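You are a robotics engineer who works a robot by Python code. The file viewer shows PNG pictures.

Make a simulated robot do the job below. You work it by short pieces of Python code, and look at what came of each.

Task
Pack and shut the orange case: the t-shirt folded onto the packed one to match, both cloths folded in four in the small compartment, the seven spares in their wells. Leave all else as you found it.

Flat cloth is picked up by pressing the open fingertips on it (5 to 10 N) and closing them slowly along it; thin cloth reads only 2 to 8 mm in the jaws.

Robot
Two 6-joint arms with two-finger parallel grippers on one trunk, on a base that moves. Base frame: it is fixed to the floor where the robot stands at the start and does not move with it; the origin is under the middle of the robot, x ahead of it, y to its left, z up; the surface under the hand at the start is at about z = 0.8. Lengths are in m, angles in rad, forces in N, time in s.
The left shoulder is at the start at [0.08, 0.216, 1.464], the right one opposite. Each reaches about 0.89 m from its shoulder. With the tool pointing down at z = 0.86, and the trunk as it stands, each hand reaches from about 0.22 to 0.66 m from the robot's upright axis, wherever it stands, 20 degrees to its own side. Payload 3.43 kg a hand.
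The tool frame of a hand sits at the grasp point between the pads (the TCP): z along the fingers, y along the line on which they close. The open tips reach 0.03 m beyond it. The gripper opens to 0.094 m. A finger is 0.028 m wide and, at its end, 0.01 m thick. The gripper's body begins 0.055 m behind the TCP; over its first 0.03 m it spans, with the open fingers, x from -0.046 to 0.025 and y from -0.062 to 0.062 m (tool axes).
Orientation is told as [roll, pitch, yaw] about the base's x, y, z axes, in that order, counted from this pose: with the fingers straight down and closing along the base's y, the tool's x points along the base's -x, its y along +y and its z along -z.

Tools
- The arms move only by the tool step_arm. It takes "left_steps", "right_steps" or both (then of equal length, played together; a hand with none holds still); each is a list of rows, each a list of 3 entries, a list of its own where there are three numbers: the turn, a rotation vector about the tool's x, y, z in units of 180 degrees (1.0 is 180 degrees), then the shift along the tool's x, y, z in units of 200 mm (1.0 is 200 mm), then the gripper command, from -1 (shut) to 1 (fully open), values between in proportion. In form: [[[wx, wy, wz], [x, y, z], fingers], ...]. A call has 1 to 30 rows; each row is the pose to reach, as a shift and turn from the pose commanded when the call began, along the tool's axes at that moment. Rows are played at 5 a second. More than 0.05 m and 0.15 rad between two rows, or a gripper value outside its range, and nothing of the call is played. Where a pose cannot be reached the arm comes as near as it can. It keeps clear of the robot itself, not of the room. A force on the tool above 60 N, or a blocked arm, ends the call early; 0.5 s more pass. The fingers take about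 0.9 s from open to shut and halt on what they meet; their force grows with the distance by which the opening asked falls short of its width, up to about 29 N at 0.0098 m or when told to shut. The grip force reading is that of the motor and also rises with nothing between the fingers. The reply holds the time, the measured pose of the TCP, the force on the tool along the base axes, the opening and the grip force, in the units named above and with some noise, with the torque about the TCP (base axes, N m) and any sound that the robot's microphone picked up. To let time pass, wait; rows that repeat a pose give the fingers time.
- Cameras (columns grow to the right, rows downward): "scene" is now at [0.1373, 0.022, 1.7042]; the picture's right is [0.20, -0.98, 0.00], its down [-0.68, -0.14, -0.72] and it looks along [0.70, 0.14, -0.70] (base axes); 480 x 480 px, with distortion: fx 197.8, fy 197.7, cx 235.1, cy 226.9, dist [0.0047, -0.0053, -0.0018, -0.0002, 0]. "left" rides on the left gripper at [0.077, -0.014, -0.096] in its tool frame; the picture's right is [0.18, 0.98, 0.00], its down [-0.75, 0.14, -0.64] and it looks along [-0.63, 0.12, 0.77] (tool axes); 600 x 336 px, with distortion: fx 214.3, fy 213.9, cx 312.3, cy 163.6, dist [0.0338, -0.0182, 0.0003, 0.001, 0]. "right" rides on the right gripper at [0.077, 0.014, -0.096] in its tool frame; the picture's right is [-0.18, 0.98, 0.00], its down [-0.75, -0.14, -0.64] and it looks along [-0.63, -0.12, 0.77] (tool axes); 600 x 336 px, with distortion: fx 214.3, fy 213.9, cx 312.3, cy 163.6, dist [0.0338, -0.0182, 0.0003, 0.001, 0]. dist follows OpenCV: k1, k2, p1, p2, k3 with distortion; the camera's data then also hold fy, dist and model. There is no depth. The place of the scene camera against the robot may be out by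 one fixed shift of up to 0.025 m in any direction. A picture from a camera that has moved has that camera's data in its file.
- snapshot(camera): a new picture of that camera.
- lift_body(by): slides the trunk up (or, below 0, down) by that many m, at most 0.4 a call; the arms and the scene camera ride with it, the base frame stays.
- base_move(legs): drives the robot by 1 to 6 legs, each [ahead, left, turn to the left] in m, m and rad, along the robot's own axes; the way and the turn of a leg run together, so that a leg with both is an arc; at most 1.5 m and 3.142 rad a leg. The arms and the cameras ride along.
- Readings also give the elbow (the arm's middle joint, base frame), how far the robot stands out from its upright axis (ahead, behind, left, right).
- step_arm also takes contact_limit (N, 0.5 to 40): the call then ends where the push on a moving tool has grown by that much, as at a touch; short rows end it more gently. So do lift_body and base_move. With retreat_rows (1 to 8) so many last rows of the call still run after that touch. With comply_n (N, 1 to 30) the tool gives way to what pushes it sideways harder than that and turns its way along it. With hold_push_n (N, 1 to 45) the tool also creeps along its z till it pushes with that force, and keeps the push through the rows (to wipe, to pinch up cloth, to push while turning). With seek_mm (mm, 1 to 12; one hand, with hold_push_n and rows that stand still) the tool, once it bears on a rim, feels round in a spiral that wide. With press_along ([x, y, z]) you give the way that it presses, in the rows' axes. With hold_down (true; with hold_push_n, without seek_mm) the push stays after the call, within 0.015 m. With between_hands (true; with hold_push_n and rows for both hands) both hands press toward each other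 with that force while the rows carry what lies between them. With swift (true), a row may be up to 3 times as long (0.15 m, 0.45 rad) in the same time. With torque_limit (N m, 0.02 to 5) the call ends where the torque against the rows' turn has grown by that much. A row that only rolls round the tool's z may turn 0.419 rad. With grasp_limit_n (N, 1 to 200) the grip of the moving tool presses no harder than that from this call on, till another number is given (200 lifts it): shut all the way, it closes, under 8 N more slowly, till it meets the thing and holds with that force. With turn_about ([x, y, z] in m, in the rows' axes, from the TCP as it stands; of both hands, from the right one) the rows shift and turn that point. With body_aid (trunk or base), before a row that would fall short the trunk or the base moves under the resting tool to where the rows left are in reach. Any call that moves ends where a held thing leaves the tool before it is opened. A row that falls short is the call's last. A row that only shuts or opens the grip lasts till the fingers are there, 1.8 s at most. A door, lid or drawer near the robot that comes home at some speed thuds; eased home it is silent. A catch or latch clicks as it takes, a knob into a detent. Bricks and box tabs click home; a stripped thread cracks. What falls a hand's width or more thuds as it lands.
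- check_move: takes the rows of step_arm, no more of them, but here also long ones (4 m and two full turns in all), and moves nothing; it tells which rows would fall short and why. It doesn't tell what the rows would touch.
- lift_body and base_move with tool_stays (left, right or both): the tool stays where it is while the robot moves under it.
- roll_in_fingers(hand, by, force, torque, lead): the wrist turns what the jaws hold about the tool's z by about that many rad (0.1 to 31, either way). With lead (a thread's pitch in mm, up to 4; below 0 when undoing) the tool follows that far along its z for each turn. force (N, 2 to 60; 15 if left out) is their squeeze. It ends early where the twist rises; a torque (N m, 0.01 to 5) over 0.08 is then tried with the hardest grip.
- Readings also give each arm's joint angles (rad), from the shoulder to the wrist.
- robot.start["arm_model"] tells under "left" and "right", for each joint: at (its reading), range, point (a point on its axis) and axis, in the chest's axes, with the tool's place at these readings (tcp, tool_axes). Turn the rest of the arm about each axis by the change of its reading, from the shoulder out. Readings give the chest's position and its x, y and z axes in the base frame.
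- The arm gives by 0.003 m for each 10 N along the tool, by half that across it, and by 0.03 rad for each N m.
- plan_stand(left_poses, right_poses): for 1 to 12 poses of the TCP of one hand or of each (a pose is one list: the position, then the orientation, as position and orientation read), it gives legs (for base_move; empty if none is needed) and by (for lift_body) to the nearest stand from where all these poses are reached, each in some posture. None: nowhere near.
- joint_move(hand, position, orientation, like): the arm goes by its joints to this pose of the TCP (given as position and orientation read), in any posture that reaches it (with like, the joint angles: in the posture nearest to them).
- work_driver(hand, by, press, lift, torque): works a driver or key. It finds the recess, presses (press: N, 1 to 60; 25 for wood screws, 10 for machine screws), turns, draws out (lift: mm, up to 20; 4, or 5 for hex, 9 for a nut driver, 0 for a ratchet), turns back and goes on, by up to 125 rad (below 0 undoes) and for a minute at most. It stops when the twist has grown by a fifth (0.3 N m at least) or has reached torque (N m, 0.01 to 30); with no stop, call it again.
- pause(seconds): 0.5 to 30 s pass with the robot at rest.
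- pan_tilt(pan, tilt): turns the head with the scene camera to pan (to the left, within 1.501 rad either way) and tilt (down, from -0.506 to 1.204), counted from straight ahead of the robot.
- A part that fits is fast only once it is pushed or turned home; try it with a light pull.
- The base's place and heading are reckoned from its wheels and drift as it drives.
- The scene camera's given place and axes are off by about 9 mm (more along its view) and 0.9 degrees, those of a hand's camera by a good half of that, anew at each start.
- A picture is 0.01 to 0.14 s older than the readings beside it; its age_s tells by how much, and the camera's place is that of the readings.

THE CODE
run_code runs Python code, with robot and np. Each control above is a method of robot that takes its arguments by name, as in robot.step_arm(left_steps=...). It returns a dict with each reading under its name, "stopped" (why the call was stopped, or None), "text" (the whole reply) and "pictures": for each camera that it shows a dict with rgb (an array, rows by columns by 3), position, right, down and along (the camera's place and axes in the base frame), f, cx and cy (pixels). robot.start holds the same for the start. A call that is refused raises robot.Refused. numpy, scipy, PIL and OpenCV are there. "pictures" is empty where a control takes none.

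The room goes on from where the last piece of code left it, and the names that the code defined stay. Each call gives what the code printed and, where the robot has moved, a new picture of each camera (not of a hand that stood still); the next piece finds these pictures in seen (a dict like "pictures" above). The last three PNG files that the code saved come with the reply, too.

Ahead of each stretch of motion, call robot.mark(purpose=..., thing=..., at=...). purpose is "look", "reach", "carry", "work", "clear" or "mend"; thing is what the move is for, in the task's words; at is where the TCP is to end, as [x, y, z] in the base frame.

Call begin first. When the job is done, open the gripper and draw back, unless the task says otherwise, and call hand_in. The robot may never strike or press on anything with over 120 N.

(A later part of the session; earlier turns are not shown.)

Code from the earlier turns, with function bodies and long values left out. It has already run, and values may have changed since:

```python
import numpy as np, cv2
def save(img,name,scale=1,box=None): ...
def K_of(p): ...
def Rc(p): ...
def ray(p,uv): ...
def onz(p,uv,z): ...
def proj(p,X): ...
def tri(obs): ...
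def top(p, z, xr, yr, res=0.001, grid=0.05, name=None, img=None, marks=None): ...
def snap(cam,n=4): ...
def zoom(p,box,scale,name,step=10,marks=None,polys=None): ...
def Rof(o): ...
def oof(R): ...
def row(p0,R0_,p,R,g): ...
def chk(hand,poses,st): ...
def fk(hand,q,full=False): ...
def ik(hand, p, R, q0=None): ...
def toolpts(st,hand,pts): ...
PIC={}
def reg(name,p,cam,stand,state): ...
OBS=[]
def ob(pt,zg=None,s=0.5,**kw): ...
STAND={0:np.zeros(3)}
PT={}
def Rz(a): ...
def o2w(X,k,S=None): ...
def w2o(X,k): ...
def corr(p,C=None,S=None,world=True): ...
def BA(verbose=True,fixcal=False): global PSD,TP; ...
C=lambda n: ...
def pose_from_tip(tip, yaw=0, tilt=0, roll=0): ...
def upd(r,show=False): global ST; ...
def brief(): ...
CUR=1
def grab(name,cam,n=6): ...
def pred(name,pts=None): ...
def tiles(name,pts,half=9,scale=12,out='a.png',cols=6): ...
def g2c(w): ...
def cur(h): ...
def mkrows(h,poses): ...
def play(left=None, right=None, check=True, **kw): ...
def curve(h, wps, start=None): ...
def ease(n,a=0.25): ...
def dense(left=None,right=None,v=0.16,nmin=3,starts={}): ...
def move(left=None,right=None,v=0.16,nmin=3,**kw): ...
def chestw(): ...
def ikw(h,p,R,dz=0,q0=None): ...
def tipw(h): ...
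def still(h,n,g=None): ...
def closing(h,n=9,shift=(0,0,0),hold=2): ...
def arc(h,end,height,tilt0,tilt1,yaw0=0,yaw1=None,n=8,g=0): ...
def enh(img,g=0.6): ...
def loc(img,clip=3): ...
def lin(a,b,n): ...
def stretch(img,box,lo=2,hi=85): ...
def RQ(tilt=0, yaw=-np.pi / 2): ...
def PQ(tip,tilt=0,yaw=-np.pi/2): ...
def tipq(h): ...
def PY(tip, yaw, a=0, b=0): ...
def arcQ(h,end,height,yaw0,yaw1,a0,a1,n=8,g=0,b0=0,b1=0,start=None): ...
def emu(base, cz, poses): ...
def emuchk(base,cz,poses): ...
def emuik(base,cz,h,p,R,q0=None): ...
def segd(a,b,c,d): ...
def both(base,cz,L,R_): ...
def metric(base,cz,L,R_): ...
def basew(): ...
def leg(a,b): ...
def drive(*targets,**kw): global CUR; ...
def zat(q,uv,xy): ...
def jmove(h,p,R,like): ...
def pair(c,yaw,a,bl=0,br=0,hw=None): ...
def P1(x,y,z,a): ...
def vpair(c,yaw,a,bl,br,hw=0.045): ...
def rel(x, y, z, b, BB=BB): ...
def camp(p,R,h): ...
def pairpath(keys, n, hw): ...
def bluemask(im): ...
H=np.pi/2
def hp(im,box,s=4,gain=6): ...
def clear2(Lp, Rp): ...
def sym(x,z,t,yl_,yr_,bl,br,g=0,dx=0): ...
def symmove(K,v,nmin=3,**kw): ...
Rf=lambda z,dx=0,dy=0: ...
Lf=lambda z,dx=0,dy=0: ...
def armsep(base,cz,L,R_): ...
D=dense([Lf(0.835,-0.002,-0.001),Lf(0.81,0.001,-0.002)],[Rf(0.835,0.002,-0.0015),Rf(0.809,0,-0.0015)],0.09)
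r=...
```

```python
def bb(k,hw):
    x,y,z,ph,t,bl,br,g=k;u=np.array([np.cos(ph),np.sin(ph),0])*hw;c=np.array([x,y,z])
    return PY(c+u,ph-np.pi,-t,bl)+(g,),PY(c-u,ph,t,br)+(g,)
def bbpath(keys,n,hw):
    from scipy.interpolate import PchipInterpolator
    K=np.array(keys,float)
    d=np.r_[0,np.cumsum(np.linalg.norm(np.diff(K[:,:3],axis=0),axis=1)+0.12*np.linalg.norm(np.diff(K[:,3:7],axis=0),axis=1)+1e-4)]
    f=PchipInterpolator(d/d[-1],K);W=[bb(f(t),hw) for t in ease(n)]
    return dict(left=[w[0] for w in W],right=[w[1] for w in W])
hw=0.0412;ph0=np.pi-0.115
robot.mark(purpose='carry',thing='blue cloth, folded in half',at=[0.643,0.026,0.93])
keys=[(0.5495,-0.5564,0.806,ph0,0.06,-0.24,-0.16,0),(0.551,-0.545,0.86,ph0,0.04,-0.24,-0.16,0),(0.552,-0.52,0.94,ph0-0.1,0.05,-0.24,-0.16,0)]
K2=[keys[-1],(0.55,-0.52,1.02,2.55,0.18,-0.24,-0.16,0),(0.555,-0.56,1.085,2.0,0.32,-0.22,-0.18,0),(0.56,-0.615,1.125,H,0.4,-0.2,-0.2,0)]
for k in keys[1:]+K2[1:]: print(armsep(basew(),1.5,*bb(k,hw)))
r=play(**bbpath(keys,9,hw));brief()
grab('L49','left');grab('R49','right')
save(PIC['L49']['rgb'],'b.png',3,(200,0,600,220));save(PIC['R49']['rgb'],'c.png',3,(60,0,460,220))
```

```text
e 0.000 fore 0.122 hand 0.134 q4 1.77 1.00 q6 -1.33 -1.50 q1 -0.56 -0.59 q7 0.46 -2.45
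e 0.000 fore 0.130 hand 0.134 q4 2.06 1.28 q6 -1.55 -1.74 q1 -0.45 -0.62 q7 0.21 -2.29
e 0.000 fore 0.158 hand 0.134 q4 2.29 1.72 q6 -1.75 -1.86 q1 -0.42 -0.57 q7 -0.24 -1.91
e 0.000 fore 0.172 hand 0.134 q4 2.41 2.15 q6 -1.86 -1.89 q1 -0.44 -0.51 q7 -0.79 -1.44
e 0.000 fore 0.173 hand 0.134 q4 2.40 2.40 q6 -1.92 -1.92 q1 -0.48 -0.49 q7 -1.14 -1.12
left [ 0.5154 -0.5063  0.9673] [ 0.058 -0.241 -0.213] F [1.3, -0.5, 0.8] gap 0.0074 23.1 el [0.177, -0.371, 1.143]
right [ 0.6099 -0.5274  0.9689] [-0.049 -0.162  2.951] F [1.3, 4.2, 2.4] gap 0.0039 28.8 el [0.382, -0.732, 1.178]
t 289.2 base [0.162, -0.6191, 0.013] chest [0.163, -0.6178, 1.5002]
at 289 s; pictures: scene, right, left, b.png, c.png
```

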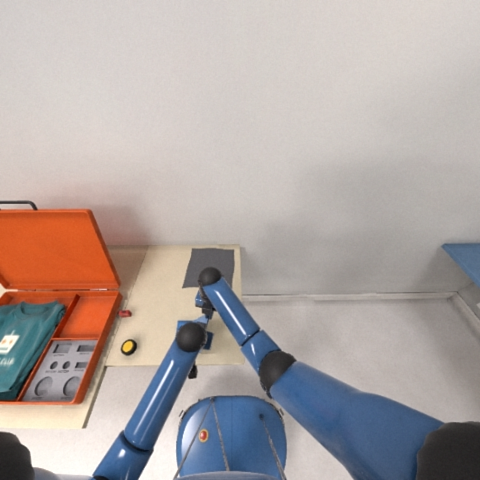

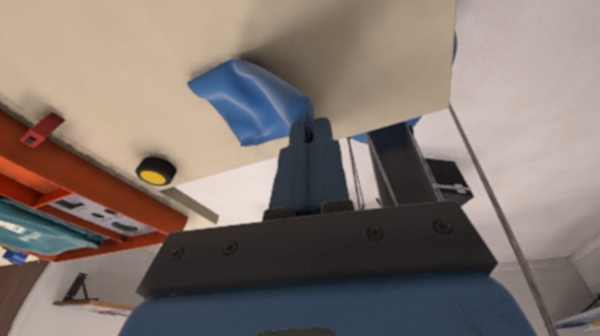

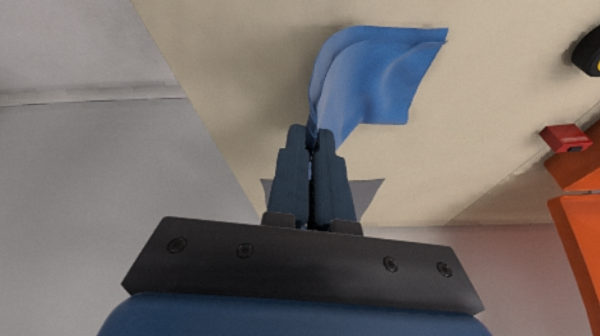

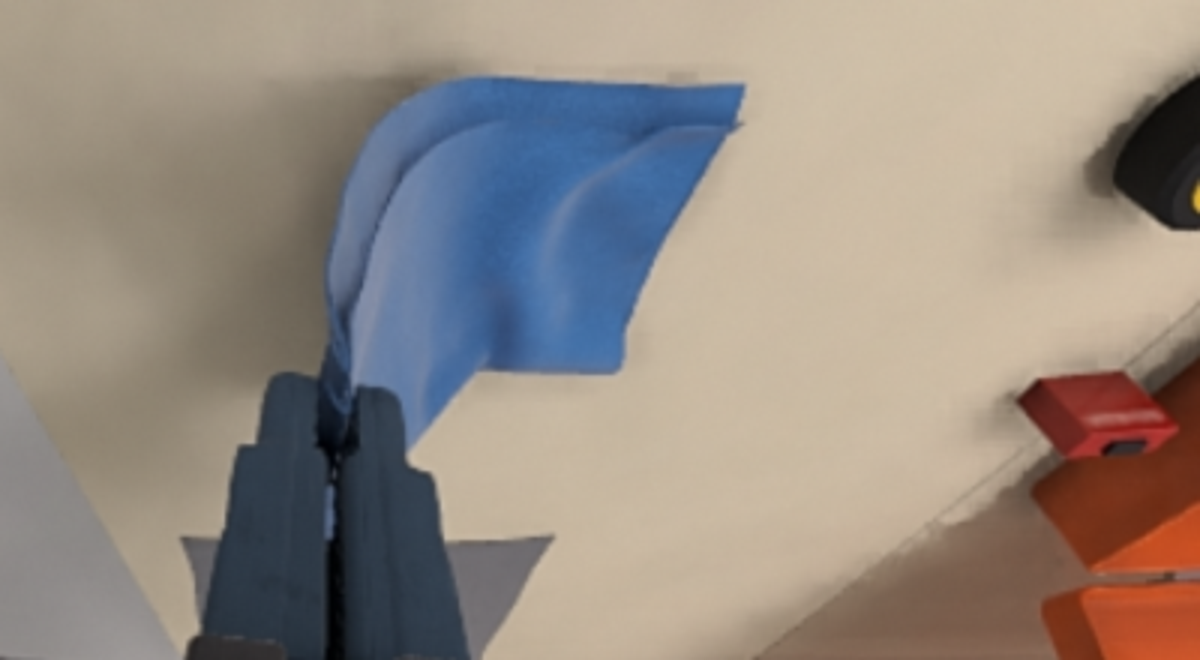

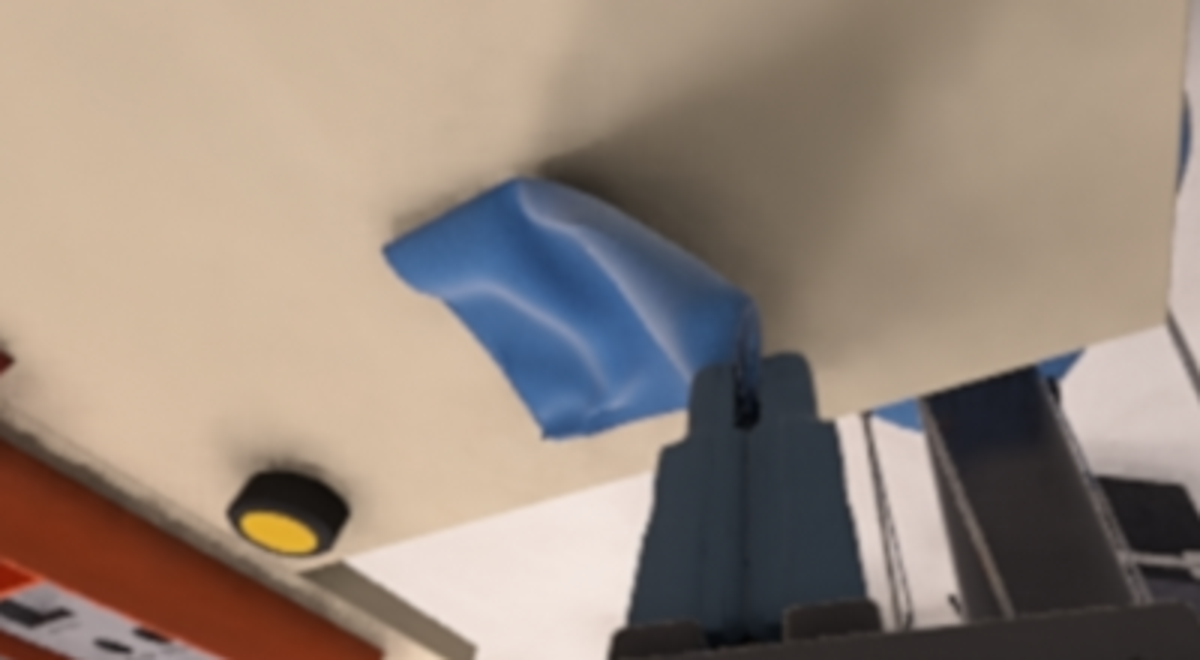

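```python
r=play(**bbpath(K2,18,hw));brief()
if r and not r['stopped']:
    drive((0.135,0.026,0));brief()
grab('L50','left');grab('R50','right');grab('S50','scene')
save(PIC['L50']['rgb'],'b.png',2);save(PIC['R50']['rgb'],'c.png',2)
save(PIC['S50']['rgb'],'a.png',3,(90,170,410,440))
```

```text
left [ 0.5628 -0.5644  1.1527] [ 0.403 -0.188 -1.641] F [-0.8, -1.4, 0.0] gap 0.0069 21.2 el [0.262, -0.412, 1.137]
right [ 0.5619 -0.6588  1.1521] [-0.403 -0.189  1.656] F [2.0, 3.1, 0.6] gap 0.0036 29.0 el [0.267, -0.821, 1.137]
t 293.4 base [0.162, -0.6191, 0.013] chest [0.163, -0.618, 1.5002]
base now [0.1308 0.0186 0.0105] stand 10
left [0.5357 0.0763 1.1527] [ 0.403 -0.189 -1.632] F [0.7, -2.6, -0.9] gap 0.0069 21.1 el [0.234, 0.227, 1.137]
right [ 0.5359 -0.0185  1.1518] [-0.403 -0.189  1.665] F [1.1, 2.9, 2.8] gap 0.0036 29.0 el [0.242, -0.1819, 1.137]
t 297.9 base [0.1371, 0.0174, 0.022] chest [0.1366, 0.0188, 1.5002]
at 299 s; pictures: scene, right, left, b.png, c.png, a.png
```

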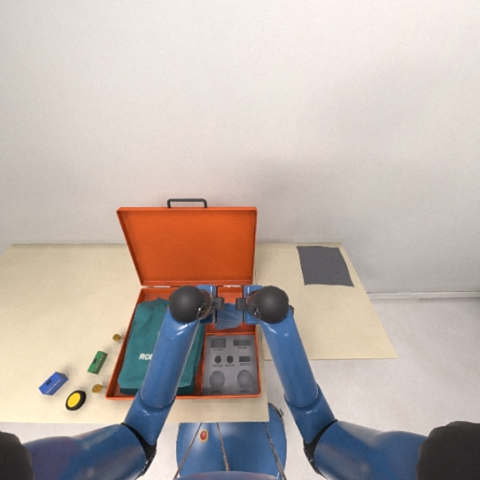

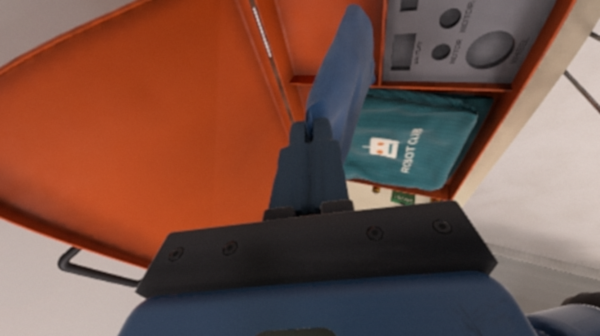

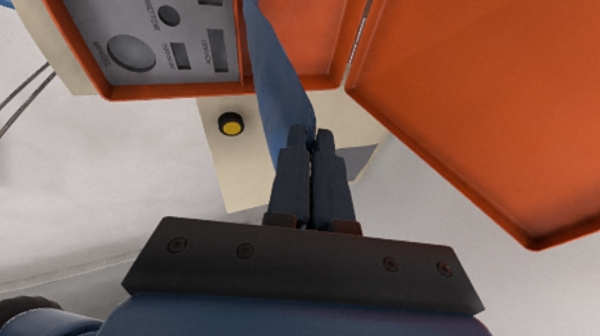

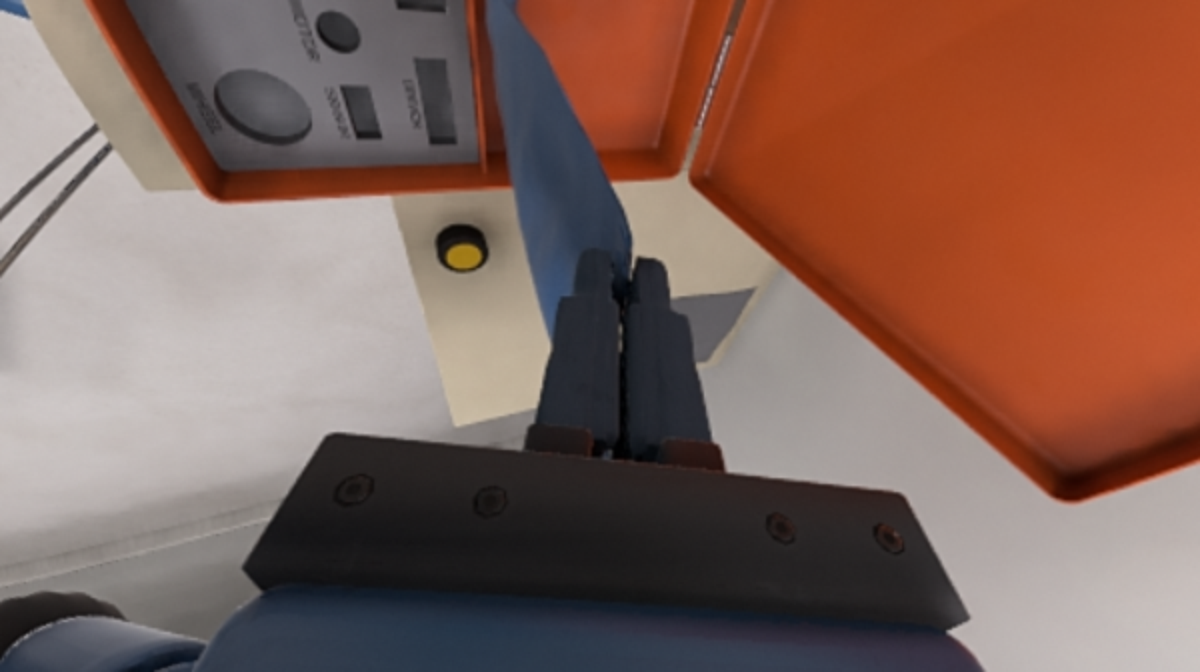

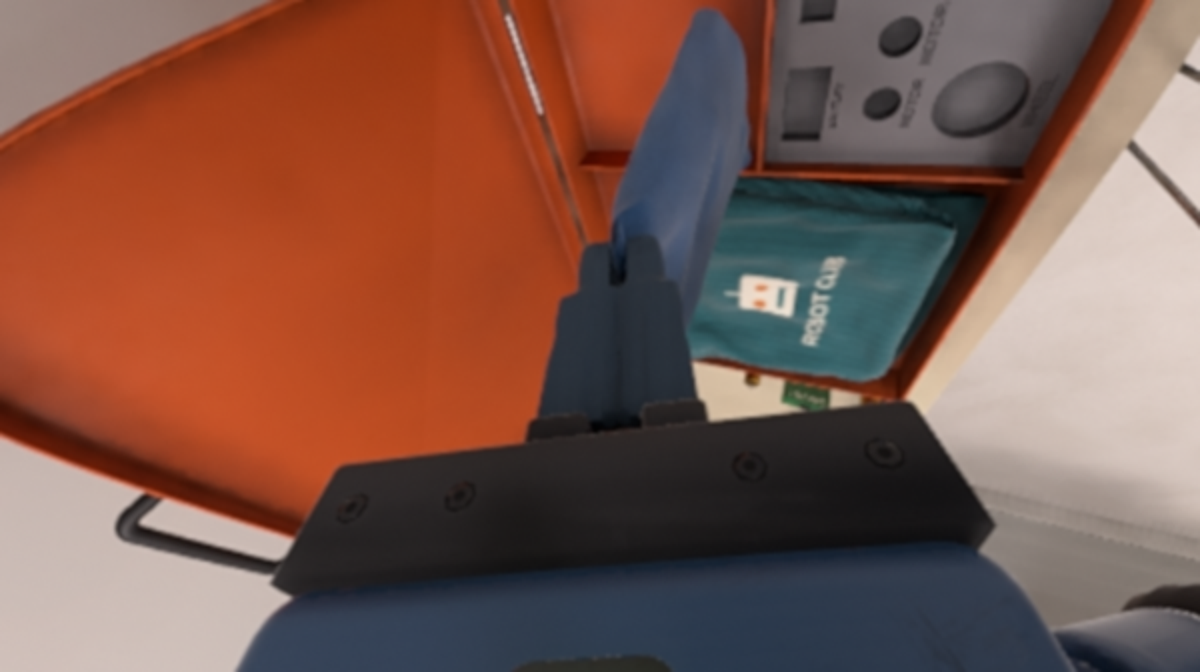

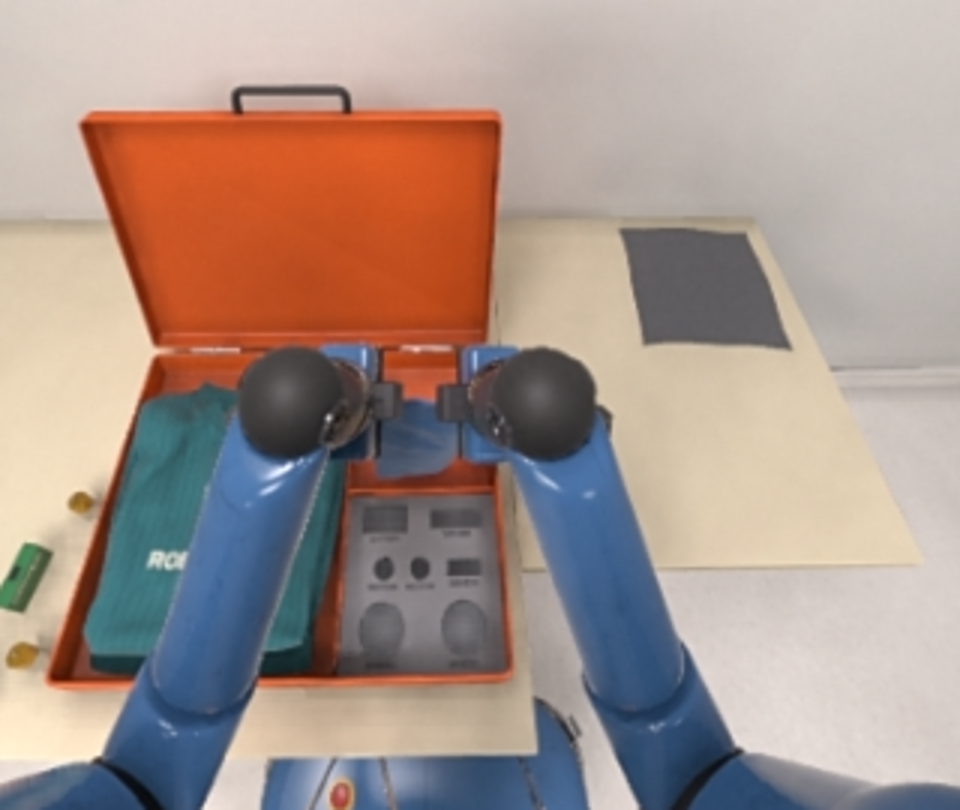

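```python
h2=lambda u,v:(u/2-0.25,v/2-0.25)
ob('mot2R',L50=h2(338,32),R50=h2(900,36),S50=(229.5,358.8));ob('mot2L',R50=h2(881.5,103),S50=(217.6,359.0))
ob('drv2 nl',L50=h2(414,58));ob('drv2 fl',L50=h2(446,59));ob('drv2 fr',L50=h2(457,145));ob('drv2 nr',L50=h2(429,145))
ob('sens2 nl',L50=h2(339,85));ob('sens2 fl',L50=h2(369,84));ob('sens2 fr',L50=h2(382,139));ob('sens2 nr',L50=h2(355,140))
ob('bat2 fr',R50=h2(787,68));ob('bat2 nr',R50=h2(833,68));ob('bat2 nl',R50=h2(820,140));ob('bat2 fl',R50=h2(781,139))
ob('gr nl',S50=(304,284.8));ob('gr nr',S50=(353.6,286.3));ob('tab nr',S50=(268.9,421.3))
BA(False);print(STAND[CUR],basew())
for n in('L50','R50','S50'):
    print(n,[(o[1],np.round(proj(C(n),PT[o[1]])[0]-o[2],1).tolist()) for o in OBS if o[0]==n])
print(tipq('left'),tipq('right'),PT['mot2R'],PT['mot2L'])
print(tri([(C('R50'),(354,5)),(C('S50'),(239,326))]),tri([(C('L50'),(246,-3)),(C('S50'),(215.3,328))]))
```

```text
[ 0.0006  0.0017 -0.0193] [0.1377 0.0191 0.0027]
L50 [('mot2R', [0.2, 0.1]), ('drv2 nl', [-0.0, -0.1]), ('drv2 fl', [0.2, -0.2]), ('drv2 fr', [0.2, -0.2]), ('drv2 nr', [0.3, -0.1]), ('sens2 nl', [0.0, 0.0]), ('sens2 fl', [-0.5, 0.6]), ('sens2 fr', [0.4, -0.1]), ('sens2 nr', [0.5, -0.3])]
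R50 [('mot2R', [0.4, 0.2]), ('mot2L', [0.3, 0.3]), ('bat2 fr', [0.4, 0.2]), ('bat2 nr', [0.1, -0.8]), ('bat2 nl', [-0.0, 0.1]), ('bat2 fl', [-0.2, 0.5])]
S50 [('mot2R', [0.1, 0.2]), ('mot2L', [-0.0, 0.1]), ('gr nl', [-0.0, 0.2]), ('gr nr', [0.4, 0.3]), ('tab nr', [-0.1, 0.0])]
[0.5488 0.0641 1.1251] [ 0.5472 -0.0183  1.1242] [0.4525 0.0278 0.8206] [0.4523 0.0757 0.8209]
(array([ 0.5763, -0.0098,  0.8482]), [array([ 6.2, -2.6]), array([-0.4, -2.3])]) (array([0.5445, 0.0843, 0.9035]), [array([-1.8, -1.1]), array([ 0.2, -0.6])])
at 299 s; pictures: none, as the robot has not moved
```

```python
yc=0.029
c0=(tipq('left')+tipq('right'))/2
keys=[(c0[0],c0[1],c0[2],H,0.4,-0.2,-0.2,0),(0.535,yc,1.062,H,0.3,-0.2,-0.2,0),(0.585,yc,1.02,H,0.2,-0.2,-0.2,0),(0.645,yc,0.968,H,0.12,-0.2,-0.2,0),(0.703,yc,0.918,H,0.12,-0.2,-0.2,0)]
for k in keys[1:]: print(armsep(basew(),1.5,*bb(k,hw)))
r=play(**bbpath(keys,17,hw));brief()
grab('L51','left');grab('R51','right');grab('S51','scene')
save(PIC['L51']['rgb'],'b.png',2);save(PIC['R51']['rgb'],'c.png',2)
top(C('S51'),0.807,(0.50,0.78),(-0.12,0.16),0.0004,0.02,'a.png')
```

```text
e 0.000 fore 0.173 hand 0.134 q4 2.29 2.26 q6 -1.81 -1.81 q1 -0.44 -0.50 q7 -1.14 -1.08
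e 0.000 fore 0.173 hand 0.134 q4 2.02 2.00 q6 -1.77 -1.77 q1 -0.35 -0.40 q7 -1.20 -1.15
e 0.000 fore 0.173 hand 0.134 q4 1.65 1.64 q6 -1.66 -1.65 q1 -0.29 -0.33 q7 -1.27 -1.23
e 0.000 fore 0.173 hand 0.134 q4 1.28 1.26 q6 -1.45 -1.44 q1 -0.25 -0.29 q7 -1.34 -1.30
left [0.6973 0.0869 0.948 ] [ 0.12  -0.201 -1.574] F [0.4, -2.5, 0.1] gap 0.0071 21.8 el [0.362, 0.202, 1.171]
right [ 0.6993 -0.0076  0.9478] [-0.124 -0.197  1.62 ] F [0.2, 2.2, 2.0] gap 0.0036 29.5 el [0.372, -0.145, 1.172]
t 302.5 base [0.1371, 0.0175, 0.022] chest [0.1364, 0.0207, 1.5002]
at 303 s; pictures: scene, right, left, b.png, c.png, a.png
```

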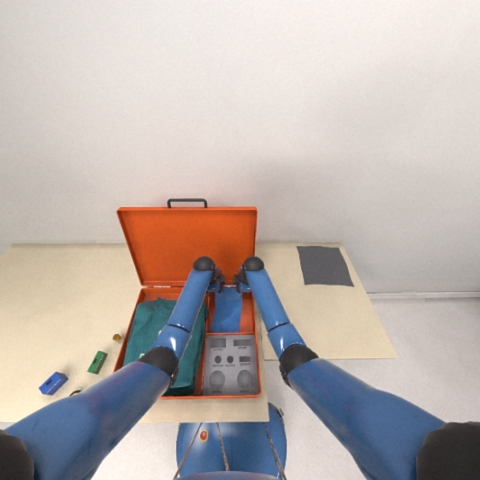

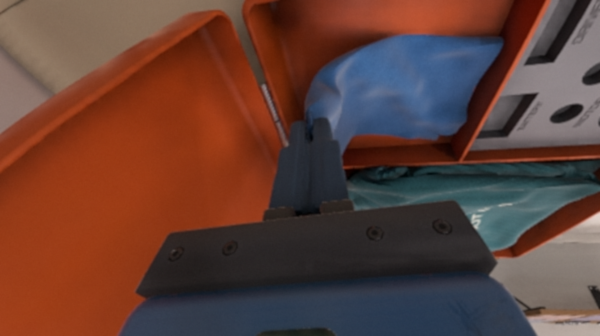

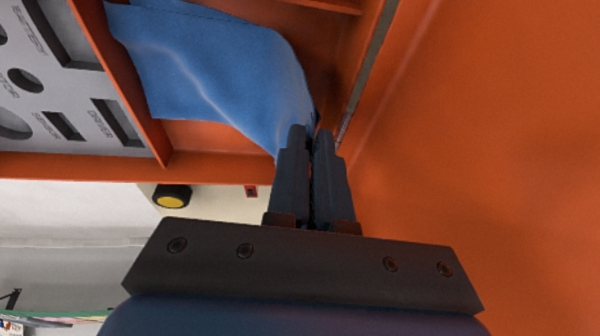

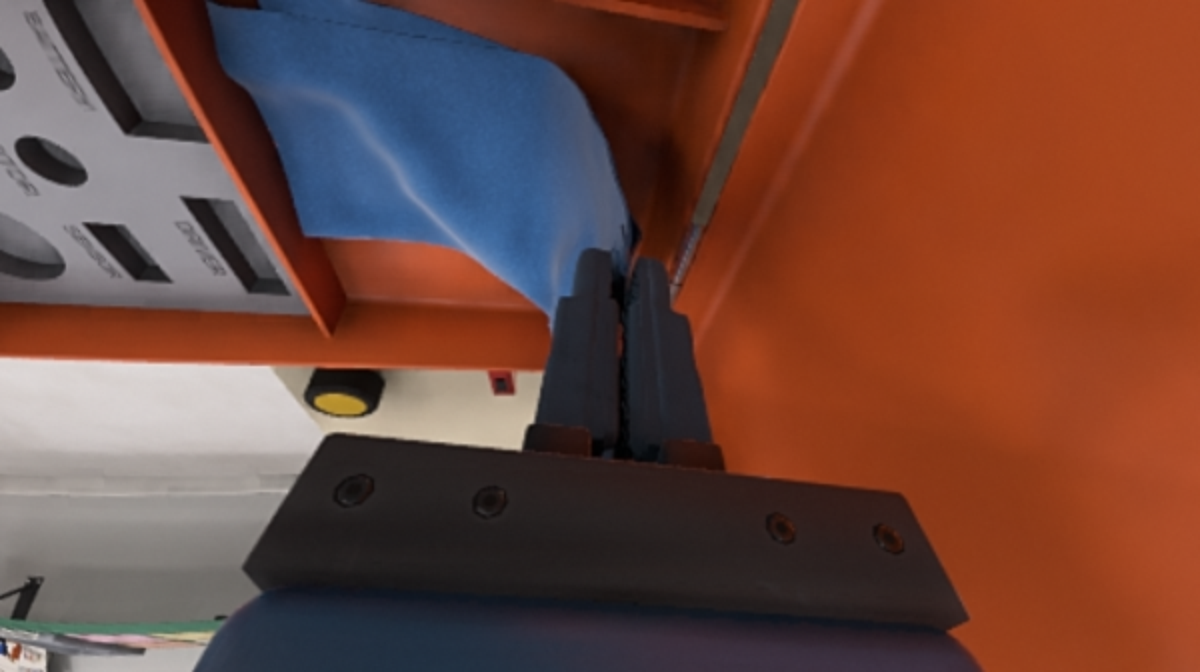

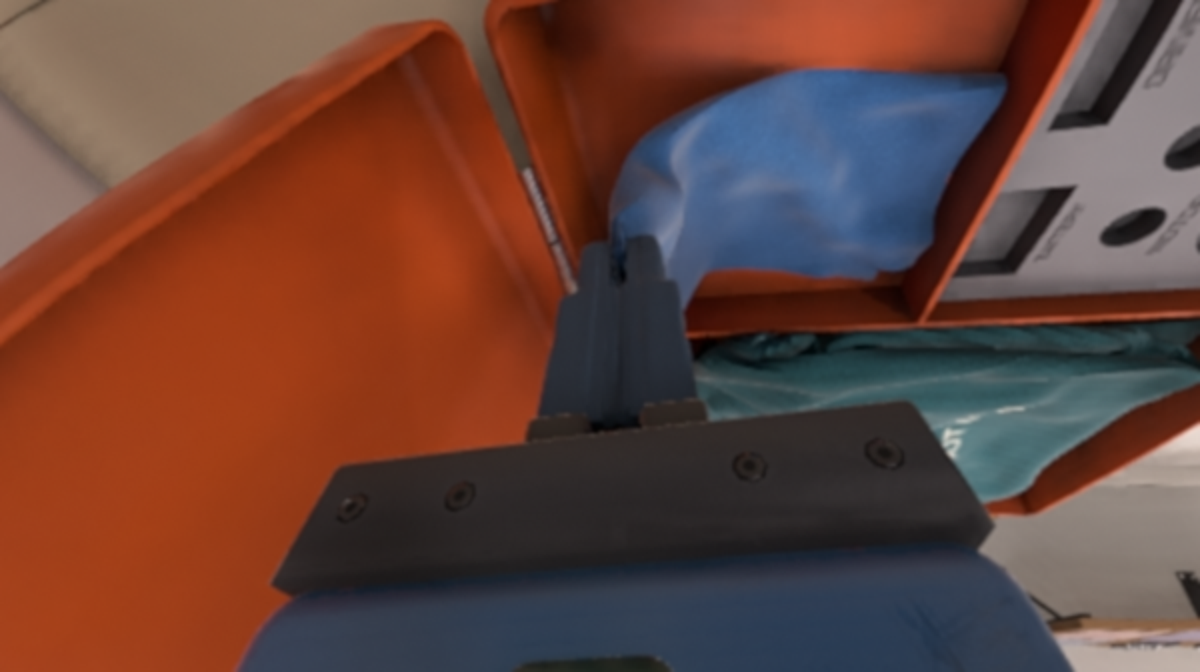

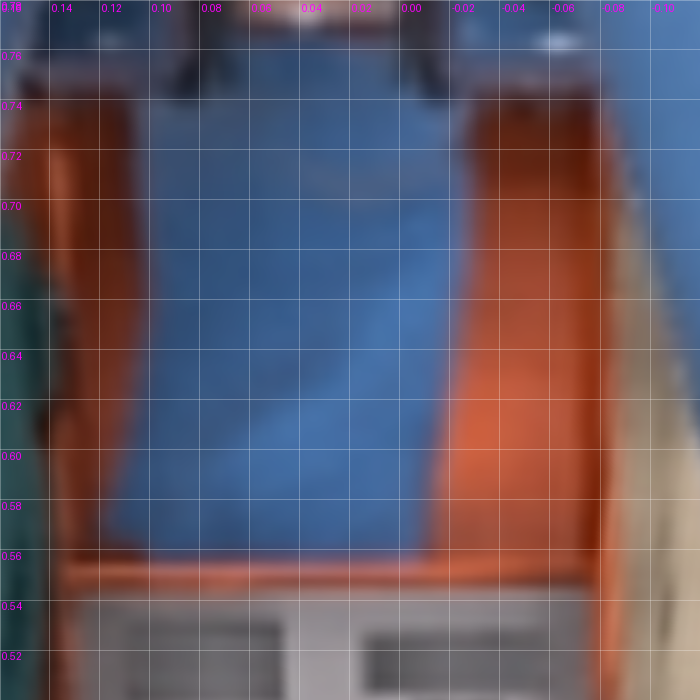

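```python
print(tri([(C('L51'),h2(304,236)),(C('R51'),h2(1005,75))]))
print(tri([(C('L51'),h2(207,3)),(C('R51'),h2(908,268))]))
print(onz(C('R51'),h2(876,278),0.805))
print(tri([(C('L51'),h2(546,58)),(C('R51'),h2(710,272))]))
top(C('R51'),0.806,(0.52,0.76),(-0.10,0.14),0.0003,0.01,'a.png')
top(C('L51'),0.806,(0.52,0.76),(-0.10,0.14),0.0003,0.01,'b.png')
print(tipq('left'),tipq('right'))
```

```text
(array([ 0.5457, -0.0101,  0.8162]), [array([ 1.7, -0.4]), array([2.4, 0.2])])
(array([0.5501, 0.102 , 0.8171]), [array([ 1.2, -0. ]), array([0.7, 0.2])])
[0.5609 0.1217 0.805 ]
(array([0.6724, 0.1002, 0.8104]), [array([-1. , -0.2]), array([-0.6,  0. ])])
[0.7026 0.0717 0.9183] [ 0.7029 -0.0107  0.9181]
at 303 s; pictures: a.png, b.png
```

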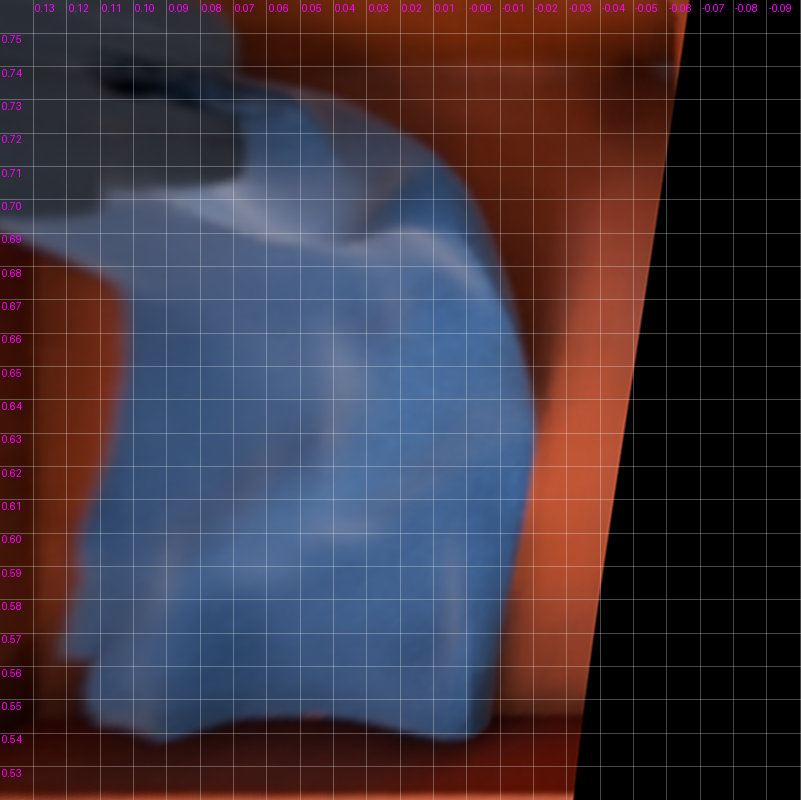

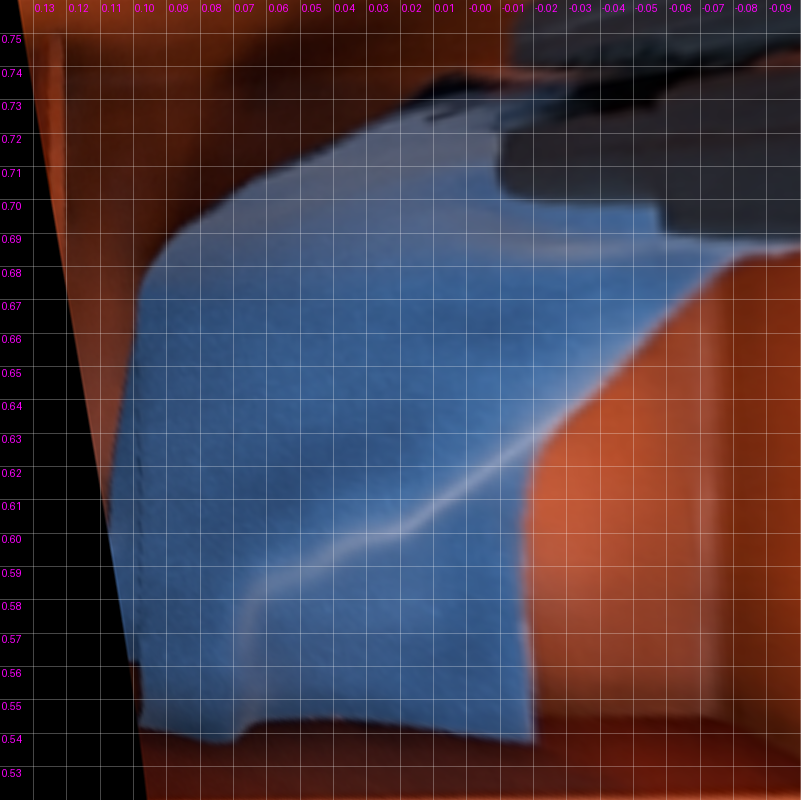

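```python
robot.mark(purpose='work',thing='blue cloth, second fold in the small compartment',at=[0.61,0.026,0.85])
c0=(tipq('left')+tipq('right'))/2
keys=[(c0[0],c0[1],c0[2],H,0.12,-0.2,-0.2,0),(0.708,0.018,0.955,H,0.15,-0.2,-0.2,0),(0.718,0.018,0.92,H,0.17,-0.2,-0.2,0)]
r=play(**bbpath(keys,9,hw));brief()
grab('L52','left');grab('R52','right');grab('S52','scene')
top(C('R52'),0.806,(0.52,0.76),(-0.10,0.14),0.0003,0.01,'b.png')
top(C('L52'),0.806,(0.52,0.76),(-0.10,0.14),0.0003,0.01,'c.png')
top(C('S52'),0.807,(0.50,0.78),(-0.12,0.16),0.0004,0.02,'a.png')
```

```text
left [0.7114 0.0749 0.9489] [ 0.178 -0.192 -1.587] F [-0.9, -3.4, 0.9] gap 0.007 22.0 el [0.368, 0.196, 1.174]
right [ 0.7133 -0.0201  0.9494] [-0.169 -0.197  1.616] F [1.9, 2.5, 4.2] gap 0.0036 29.0 el [0.374, -0.1489, 1.173]
t 304.8 base [0.1371, 0.0175, 0.022] chest [0.1365, 0.0207, 1.5002]
at 305 s; pictures: scene, right, left, b.png, c.png, a.png
```

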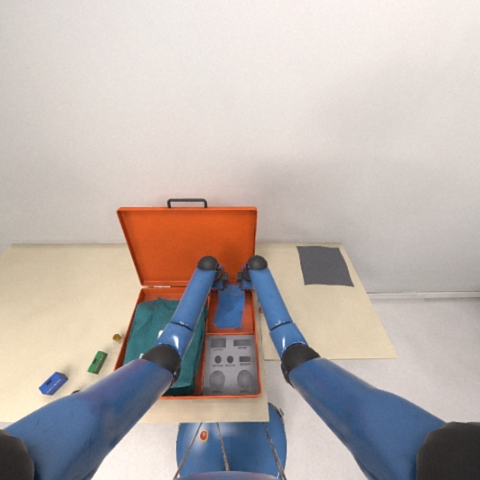

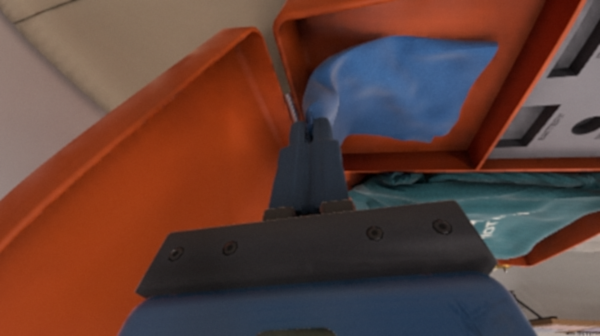

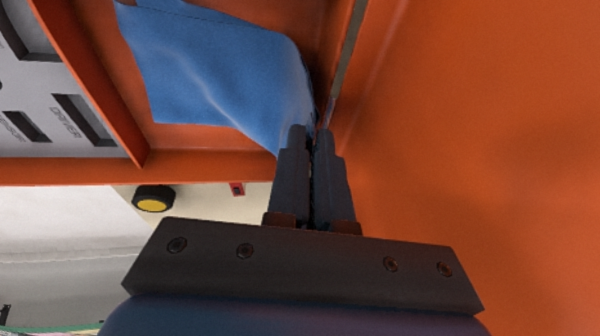

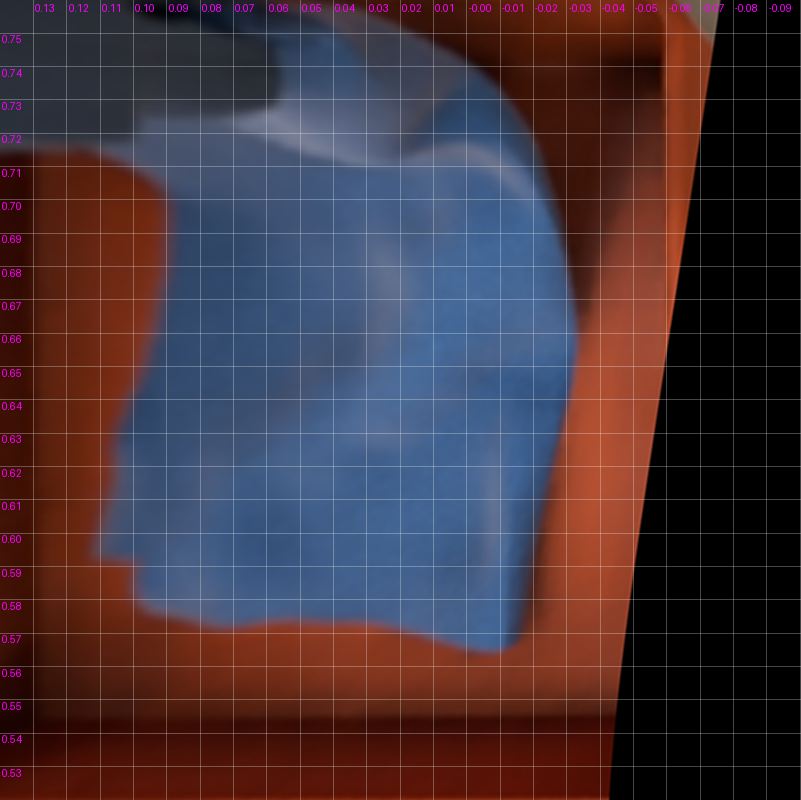

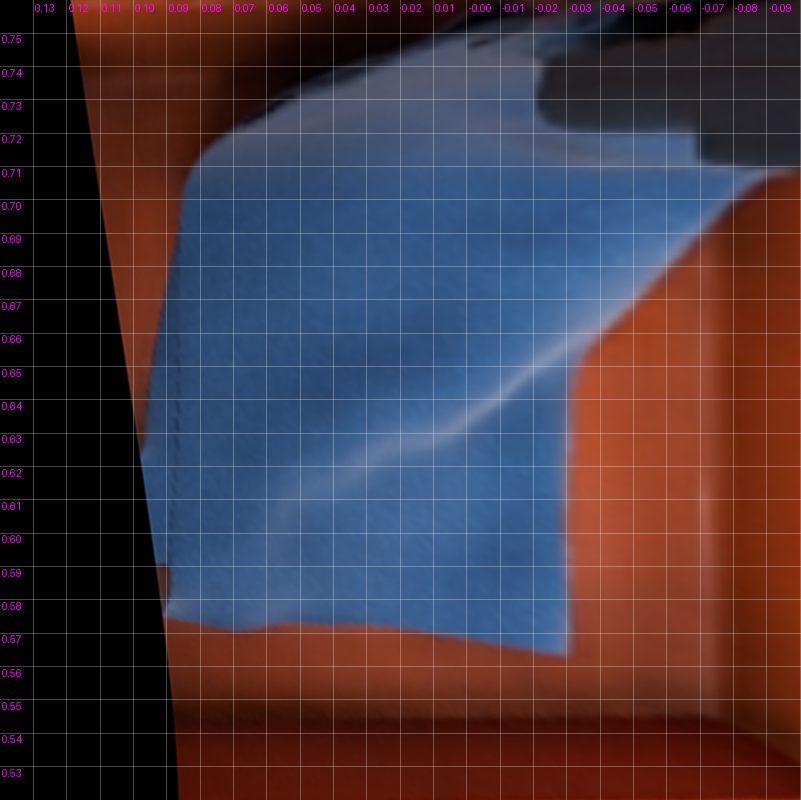

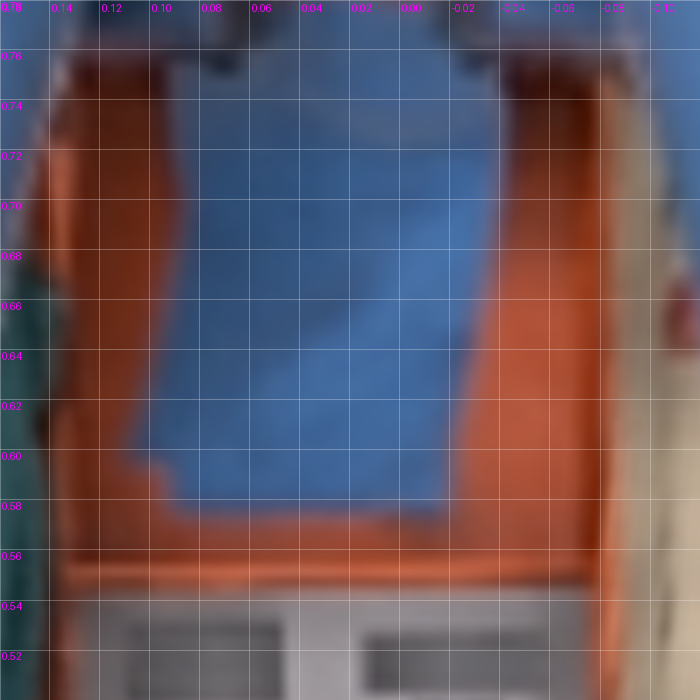

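```python
c0=(tipq('left')+tipq('right'))/2
keys=[(c0[0],c0[1],c0[2],H,0.17,-0.2,-0.2,0),(0.675,0.025,0.90,H-0.04,0.3,-0.2,-0.2,0),(0.638,0.031,0.868,H-0.08,0.48,-0.2,-0.2,0),(0.618,0.034,0.838,H-0.11,0.6,-0.2,-0.2,0)]
for h,w in zip(('left','right'),bb(keys[-1],hw)):
    p,R=w[:2];sy=-1 if h=='left' else 1
    print(h,camp(p,R,h),[np.round(p+R@[x,sy*0.062,-0.055],3) for x in(-0.046,0.025)])
r=play(**bbpath(keys,12,hw));brief();print(tipq('left'),tipq('right'))
grab('L53','left');grab('R53','right');grab('S53','scene')
save(PIC['L53']['rgb'],'b.png',3,(150,0,550,220));save(PIC['R53']['rgb'],'c.png',3,(100,0,500,220))
top(C('S53'),0.812,(0.50,0.78),(-0.12,0.16),0.0004,0.02,'a.png')
```

```text
left [0.5611 0.1829 0.9198] [array([0.516, 0.058, 0.88 ]), array([0.532, 0.127, 0.868])]
right [ 0.53   -0.0989  0.9198] [array([0.514, 0.032, 0.88 ]), array([ 0.514, -0.038,  0.868])]
left [0.6043 0.0892 0.863 ] [ 0.604 -0.164 -1.77 ] F [-0.3, -2.8, 0.0] gap 0.0036 28.8 el [0.2109, 0.238, 1.136]
right [ 0.5964 -0.0049  0.8623] [-0.611 -0.164  1.595] F [1.4, 1.4, 4.1] gap 0.0036 28.6 el [0.223, -0.192, 1.136]
t 308.3 base [0.1371, 0.0175, 0.022] chest [0.1364, 0.0208, 1.5002]
[0.6222 0.0742 0.8382] [ 0.6139 -0.0079  0.8377]
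at 308 s; pictures: scene, right, left, b.png, c.png, a.png
```

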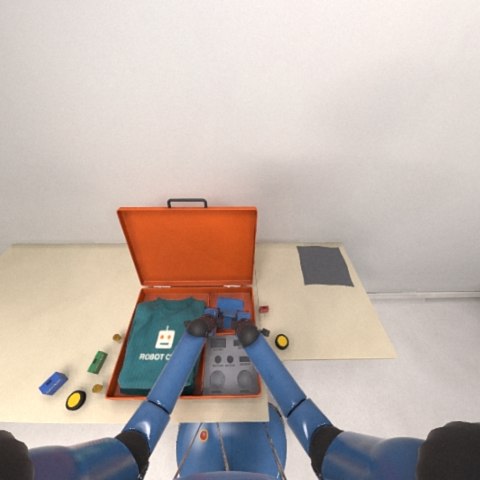

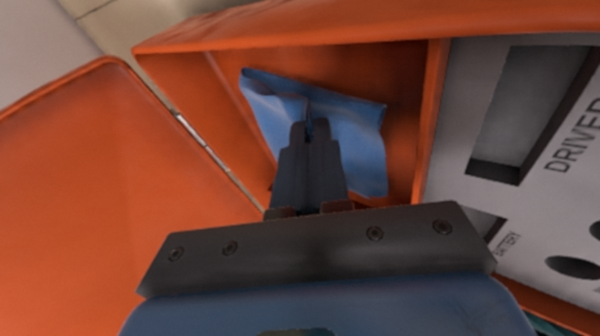

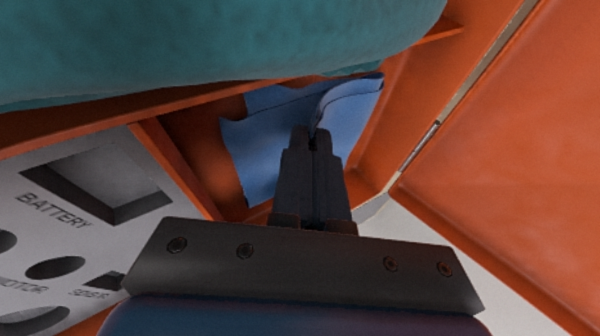

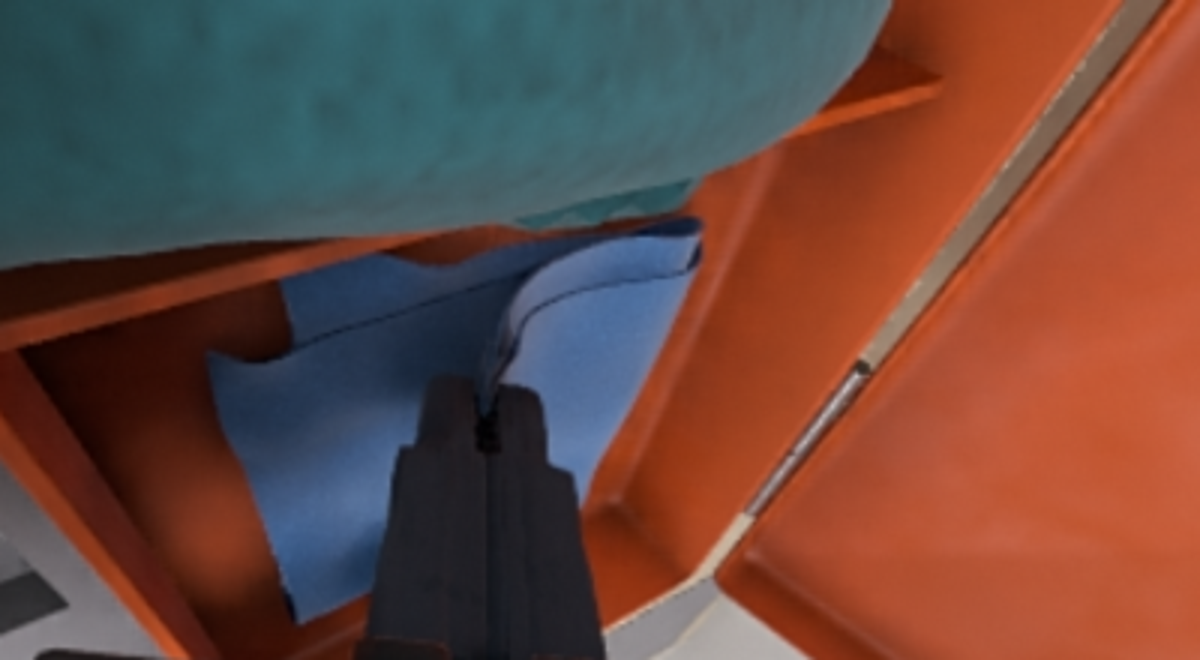

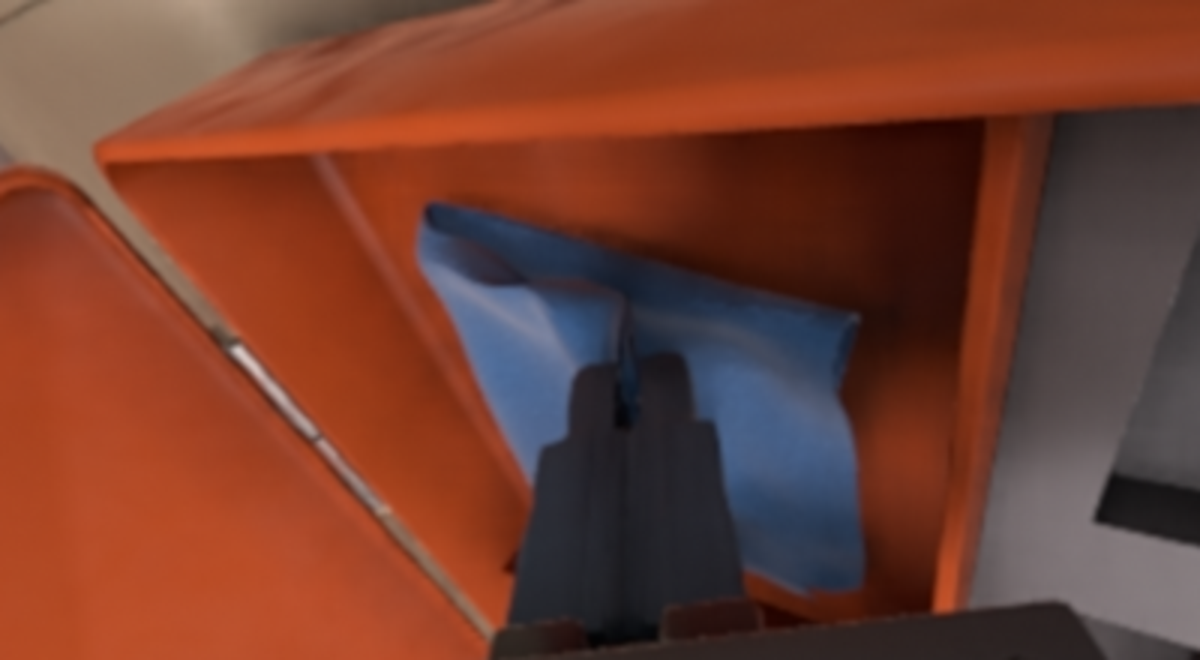

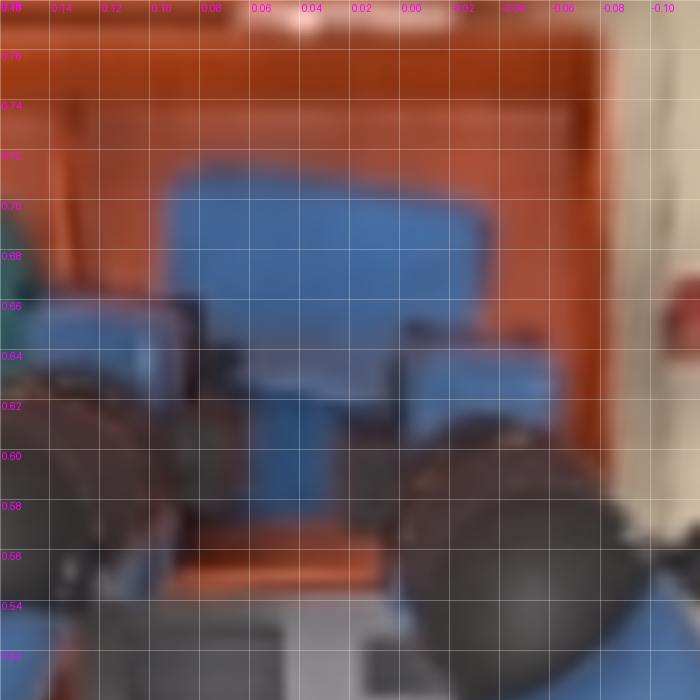

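```python
ph=H-0.12
keys=[(0.618,0.033,0.838,H-0.11,0.6,-0.2,-0.2,0),(0.608,0.035,0.823,ph,0.57,-0.2,-0.2,0),(0.602,0.0355,0.822,ph,0.5,-0.2,-0.2,0.015)]
r=play(**bbpath(keys,7,hw));brief()
keys=[keys[-1],(0.593,0.036,0.819,ph,0.32,-0.2,-0.2,0.015),(0.585,0.037,0.818,ph+0.04,0.18,-0.2,-0.2,0.014),(0.586,0.036,0.85,ph+0.06,0.15,-0.2,-0.2,0.016),(0.56,0.03,0.96,H,0.2,-0.2,-0.2,0.03)]
r=play(**bbpath(keys,16,hw),contact_limit=8) if False else play(**bbpath(keys,16,hw));brief()
grab('L54','left');grab('R54','right');grab('S54','scene')
top(C('R54'),0.81,(0.52,0.76),(-0.10,0.14),0.0003,0.01,'b.png')
top(C('L54'),0.81,(0.52,0.76),(-0.10,0.14),0.0003,0.01,'c.png')
top(C('S54'),0.812,(0.50,0.78),(-0.12,0.16),0.0004,0.02,'a.png')
```

```text
left [0.5914 0.0915 0.8483] [ 0.515 -0.182 -1.777] F [-0.2, -2.4, 0.0] gap 0.0146 0.0 el [0.215, 0.237, 1.136]
right [ 0.5819 -0.0029  0.8476] [-0.508 -0.174  1.572] F [2.6, 1.0, 3.0] gap 0.0146 0.3 el [0.226, -0.19, 1.1359]
t 310.2 base [0.1371, 0.0175, 0.022] chest [0.1363, 0.0208, 1.5002]
left [0.5524 0.0834 0.9895] [ 0.199 -0.192 -1.588] F [0.5, -2.8, -0.4] gap 0.0295 0.0 el [0.218, 0.236, 1.136]
right [ 0.5538 -0.0113  0.99  ] [-0.203 -0.201  1.627] F [1.5, 1.5, 1.7] gap 0.0284 0.0 el [0.23, -0.189, 1.136]
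t 313.8 base [0.1371, 0.0175, 0.022] chest [0.1361, 0.0207, 1.5002]
at 314 s; pictures: scene, right, left, b.png, c.png, a.png
```

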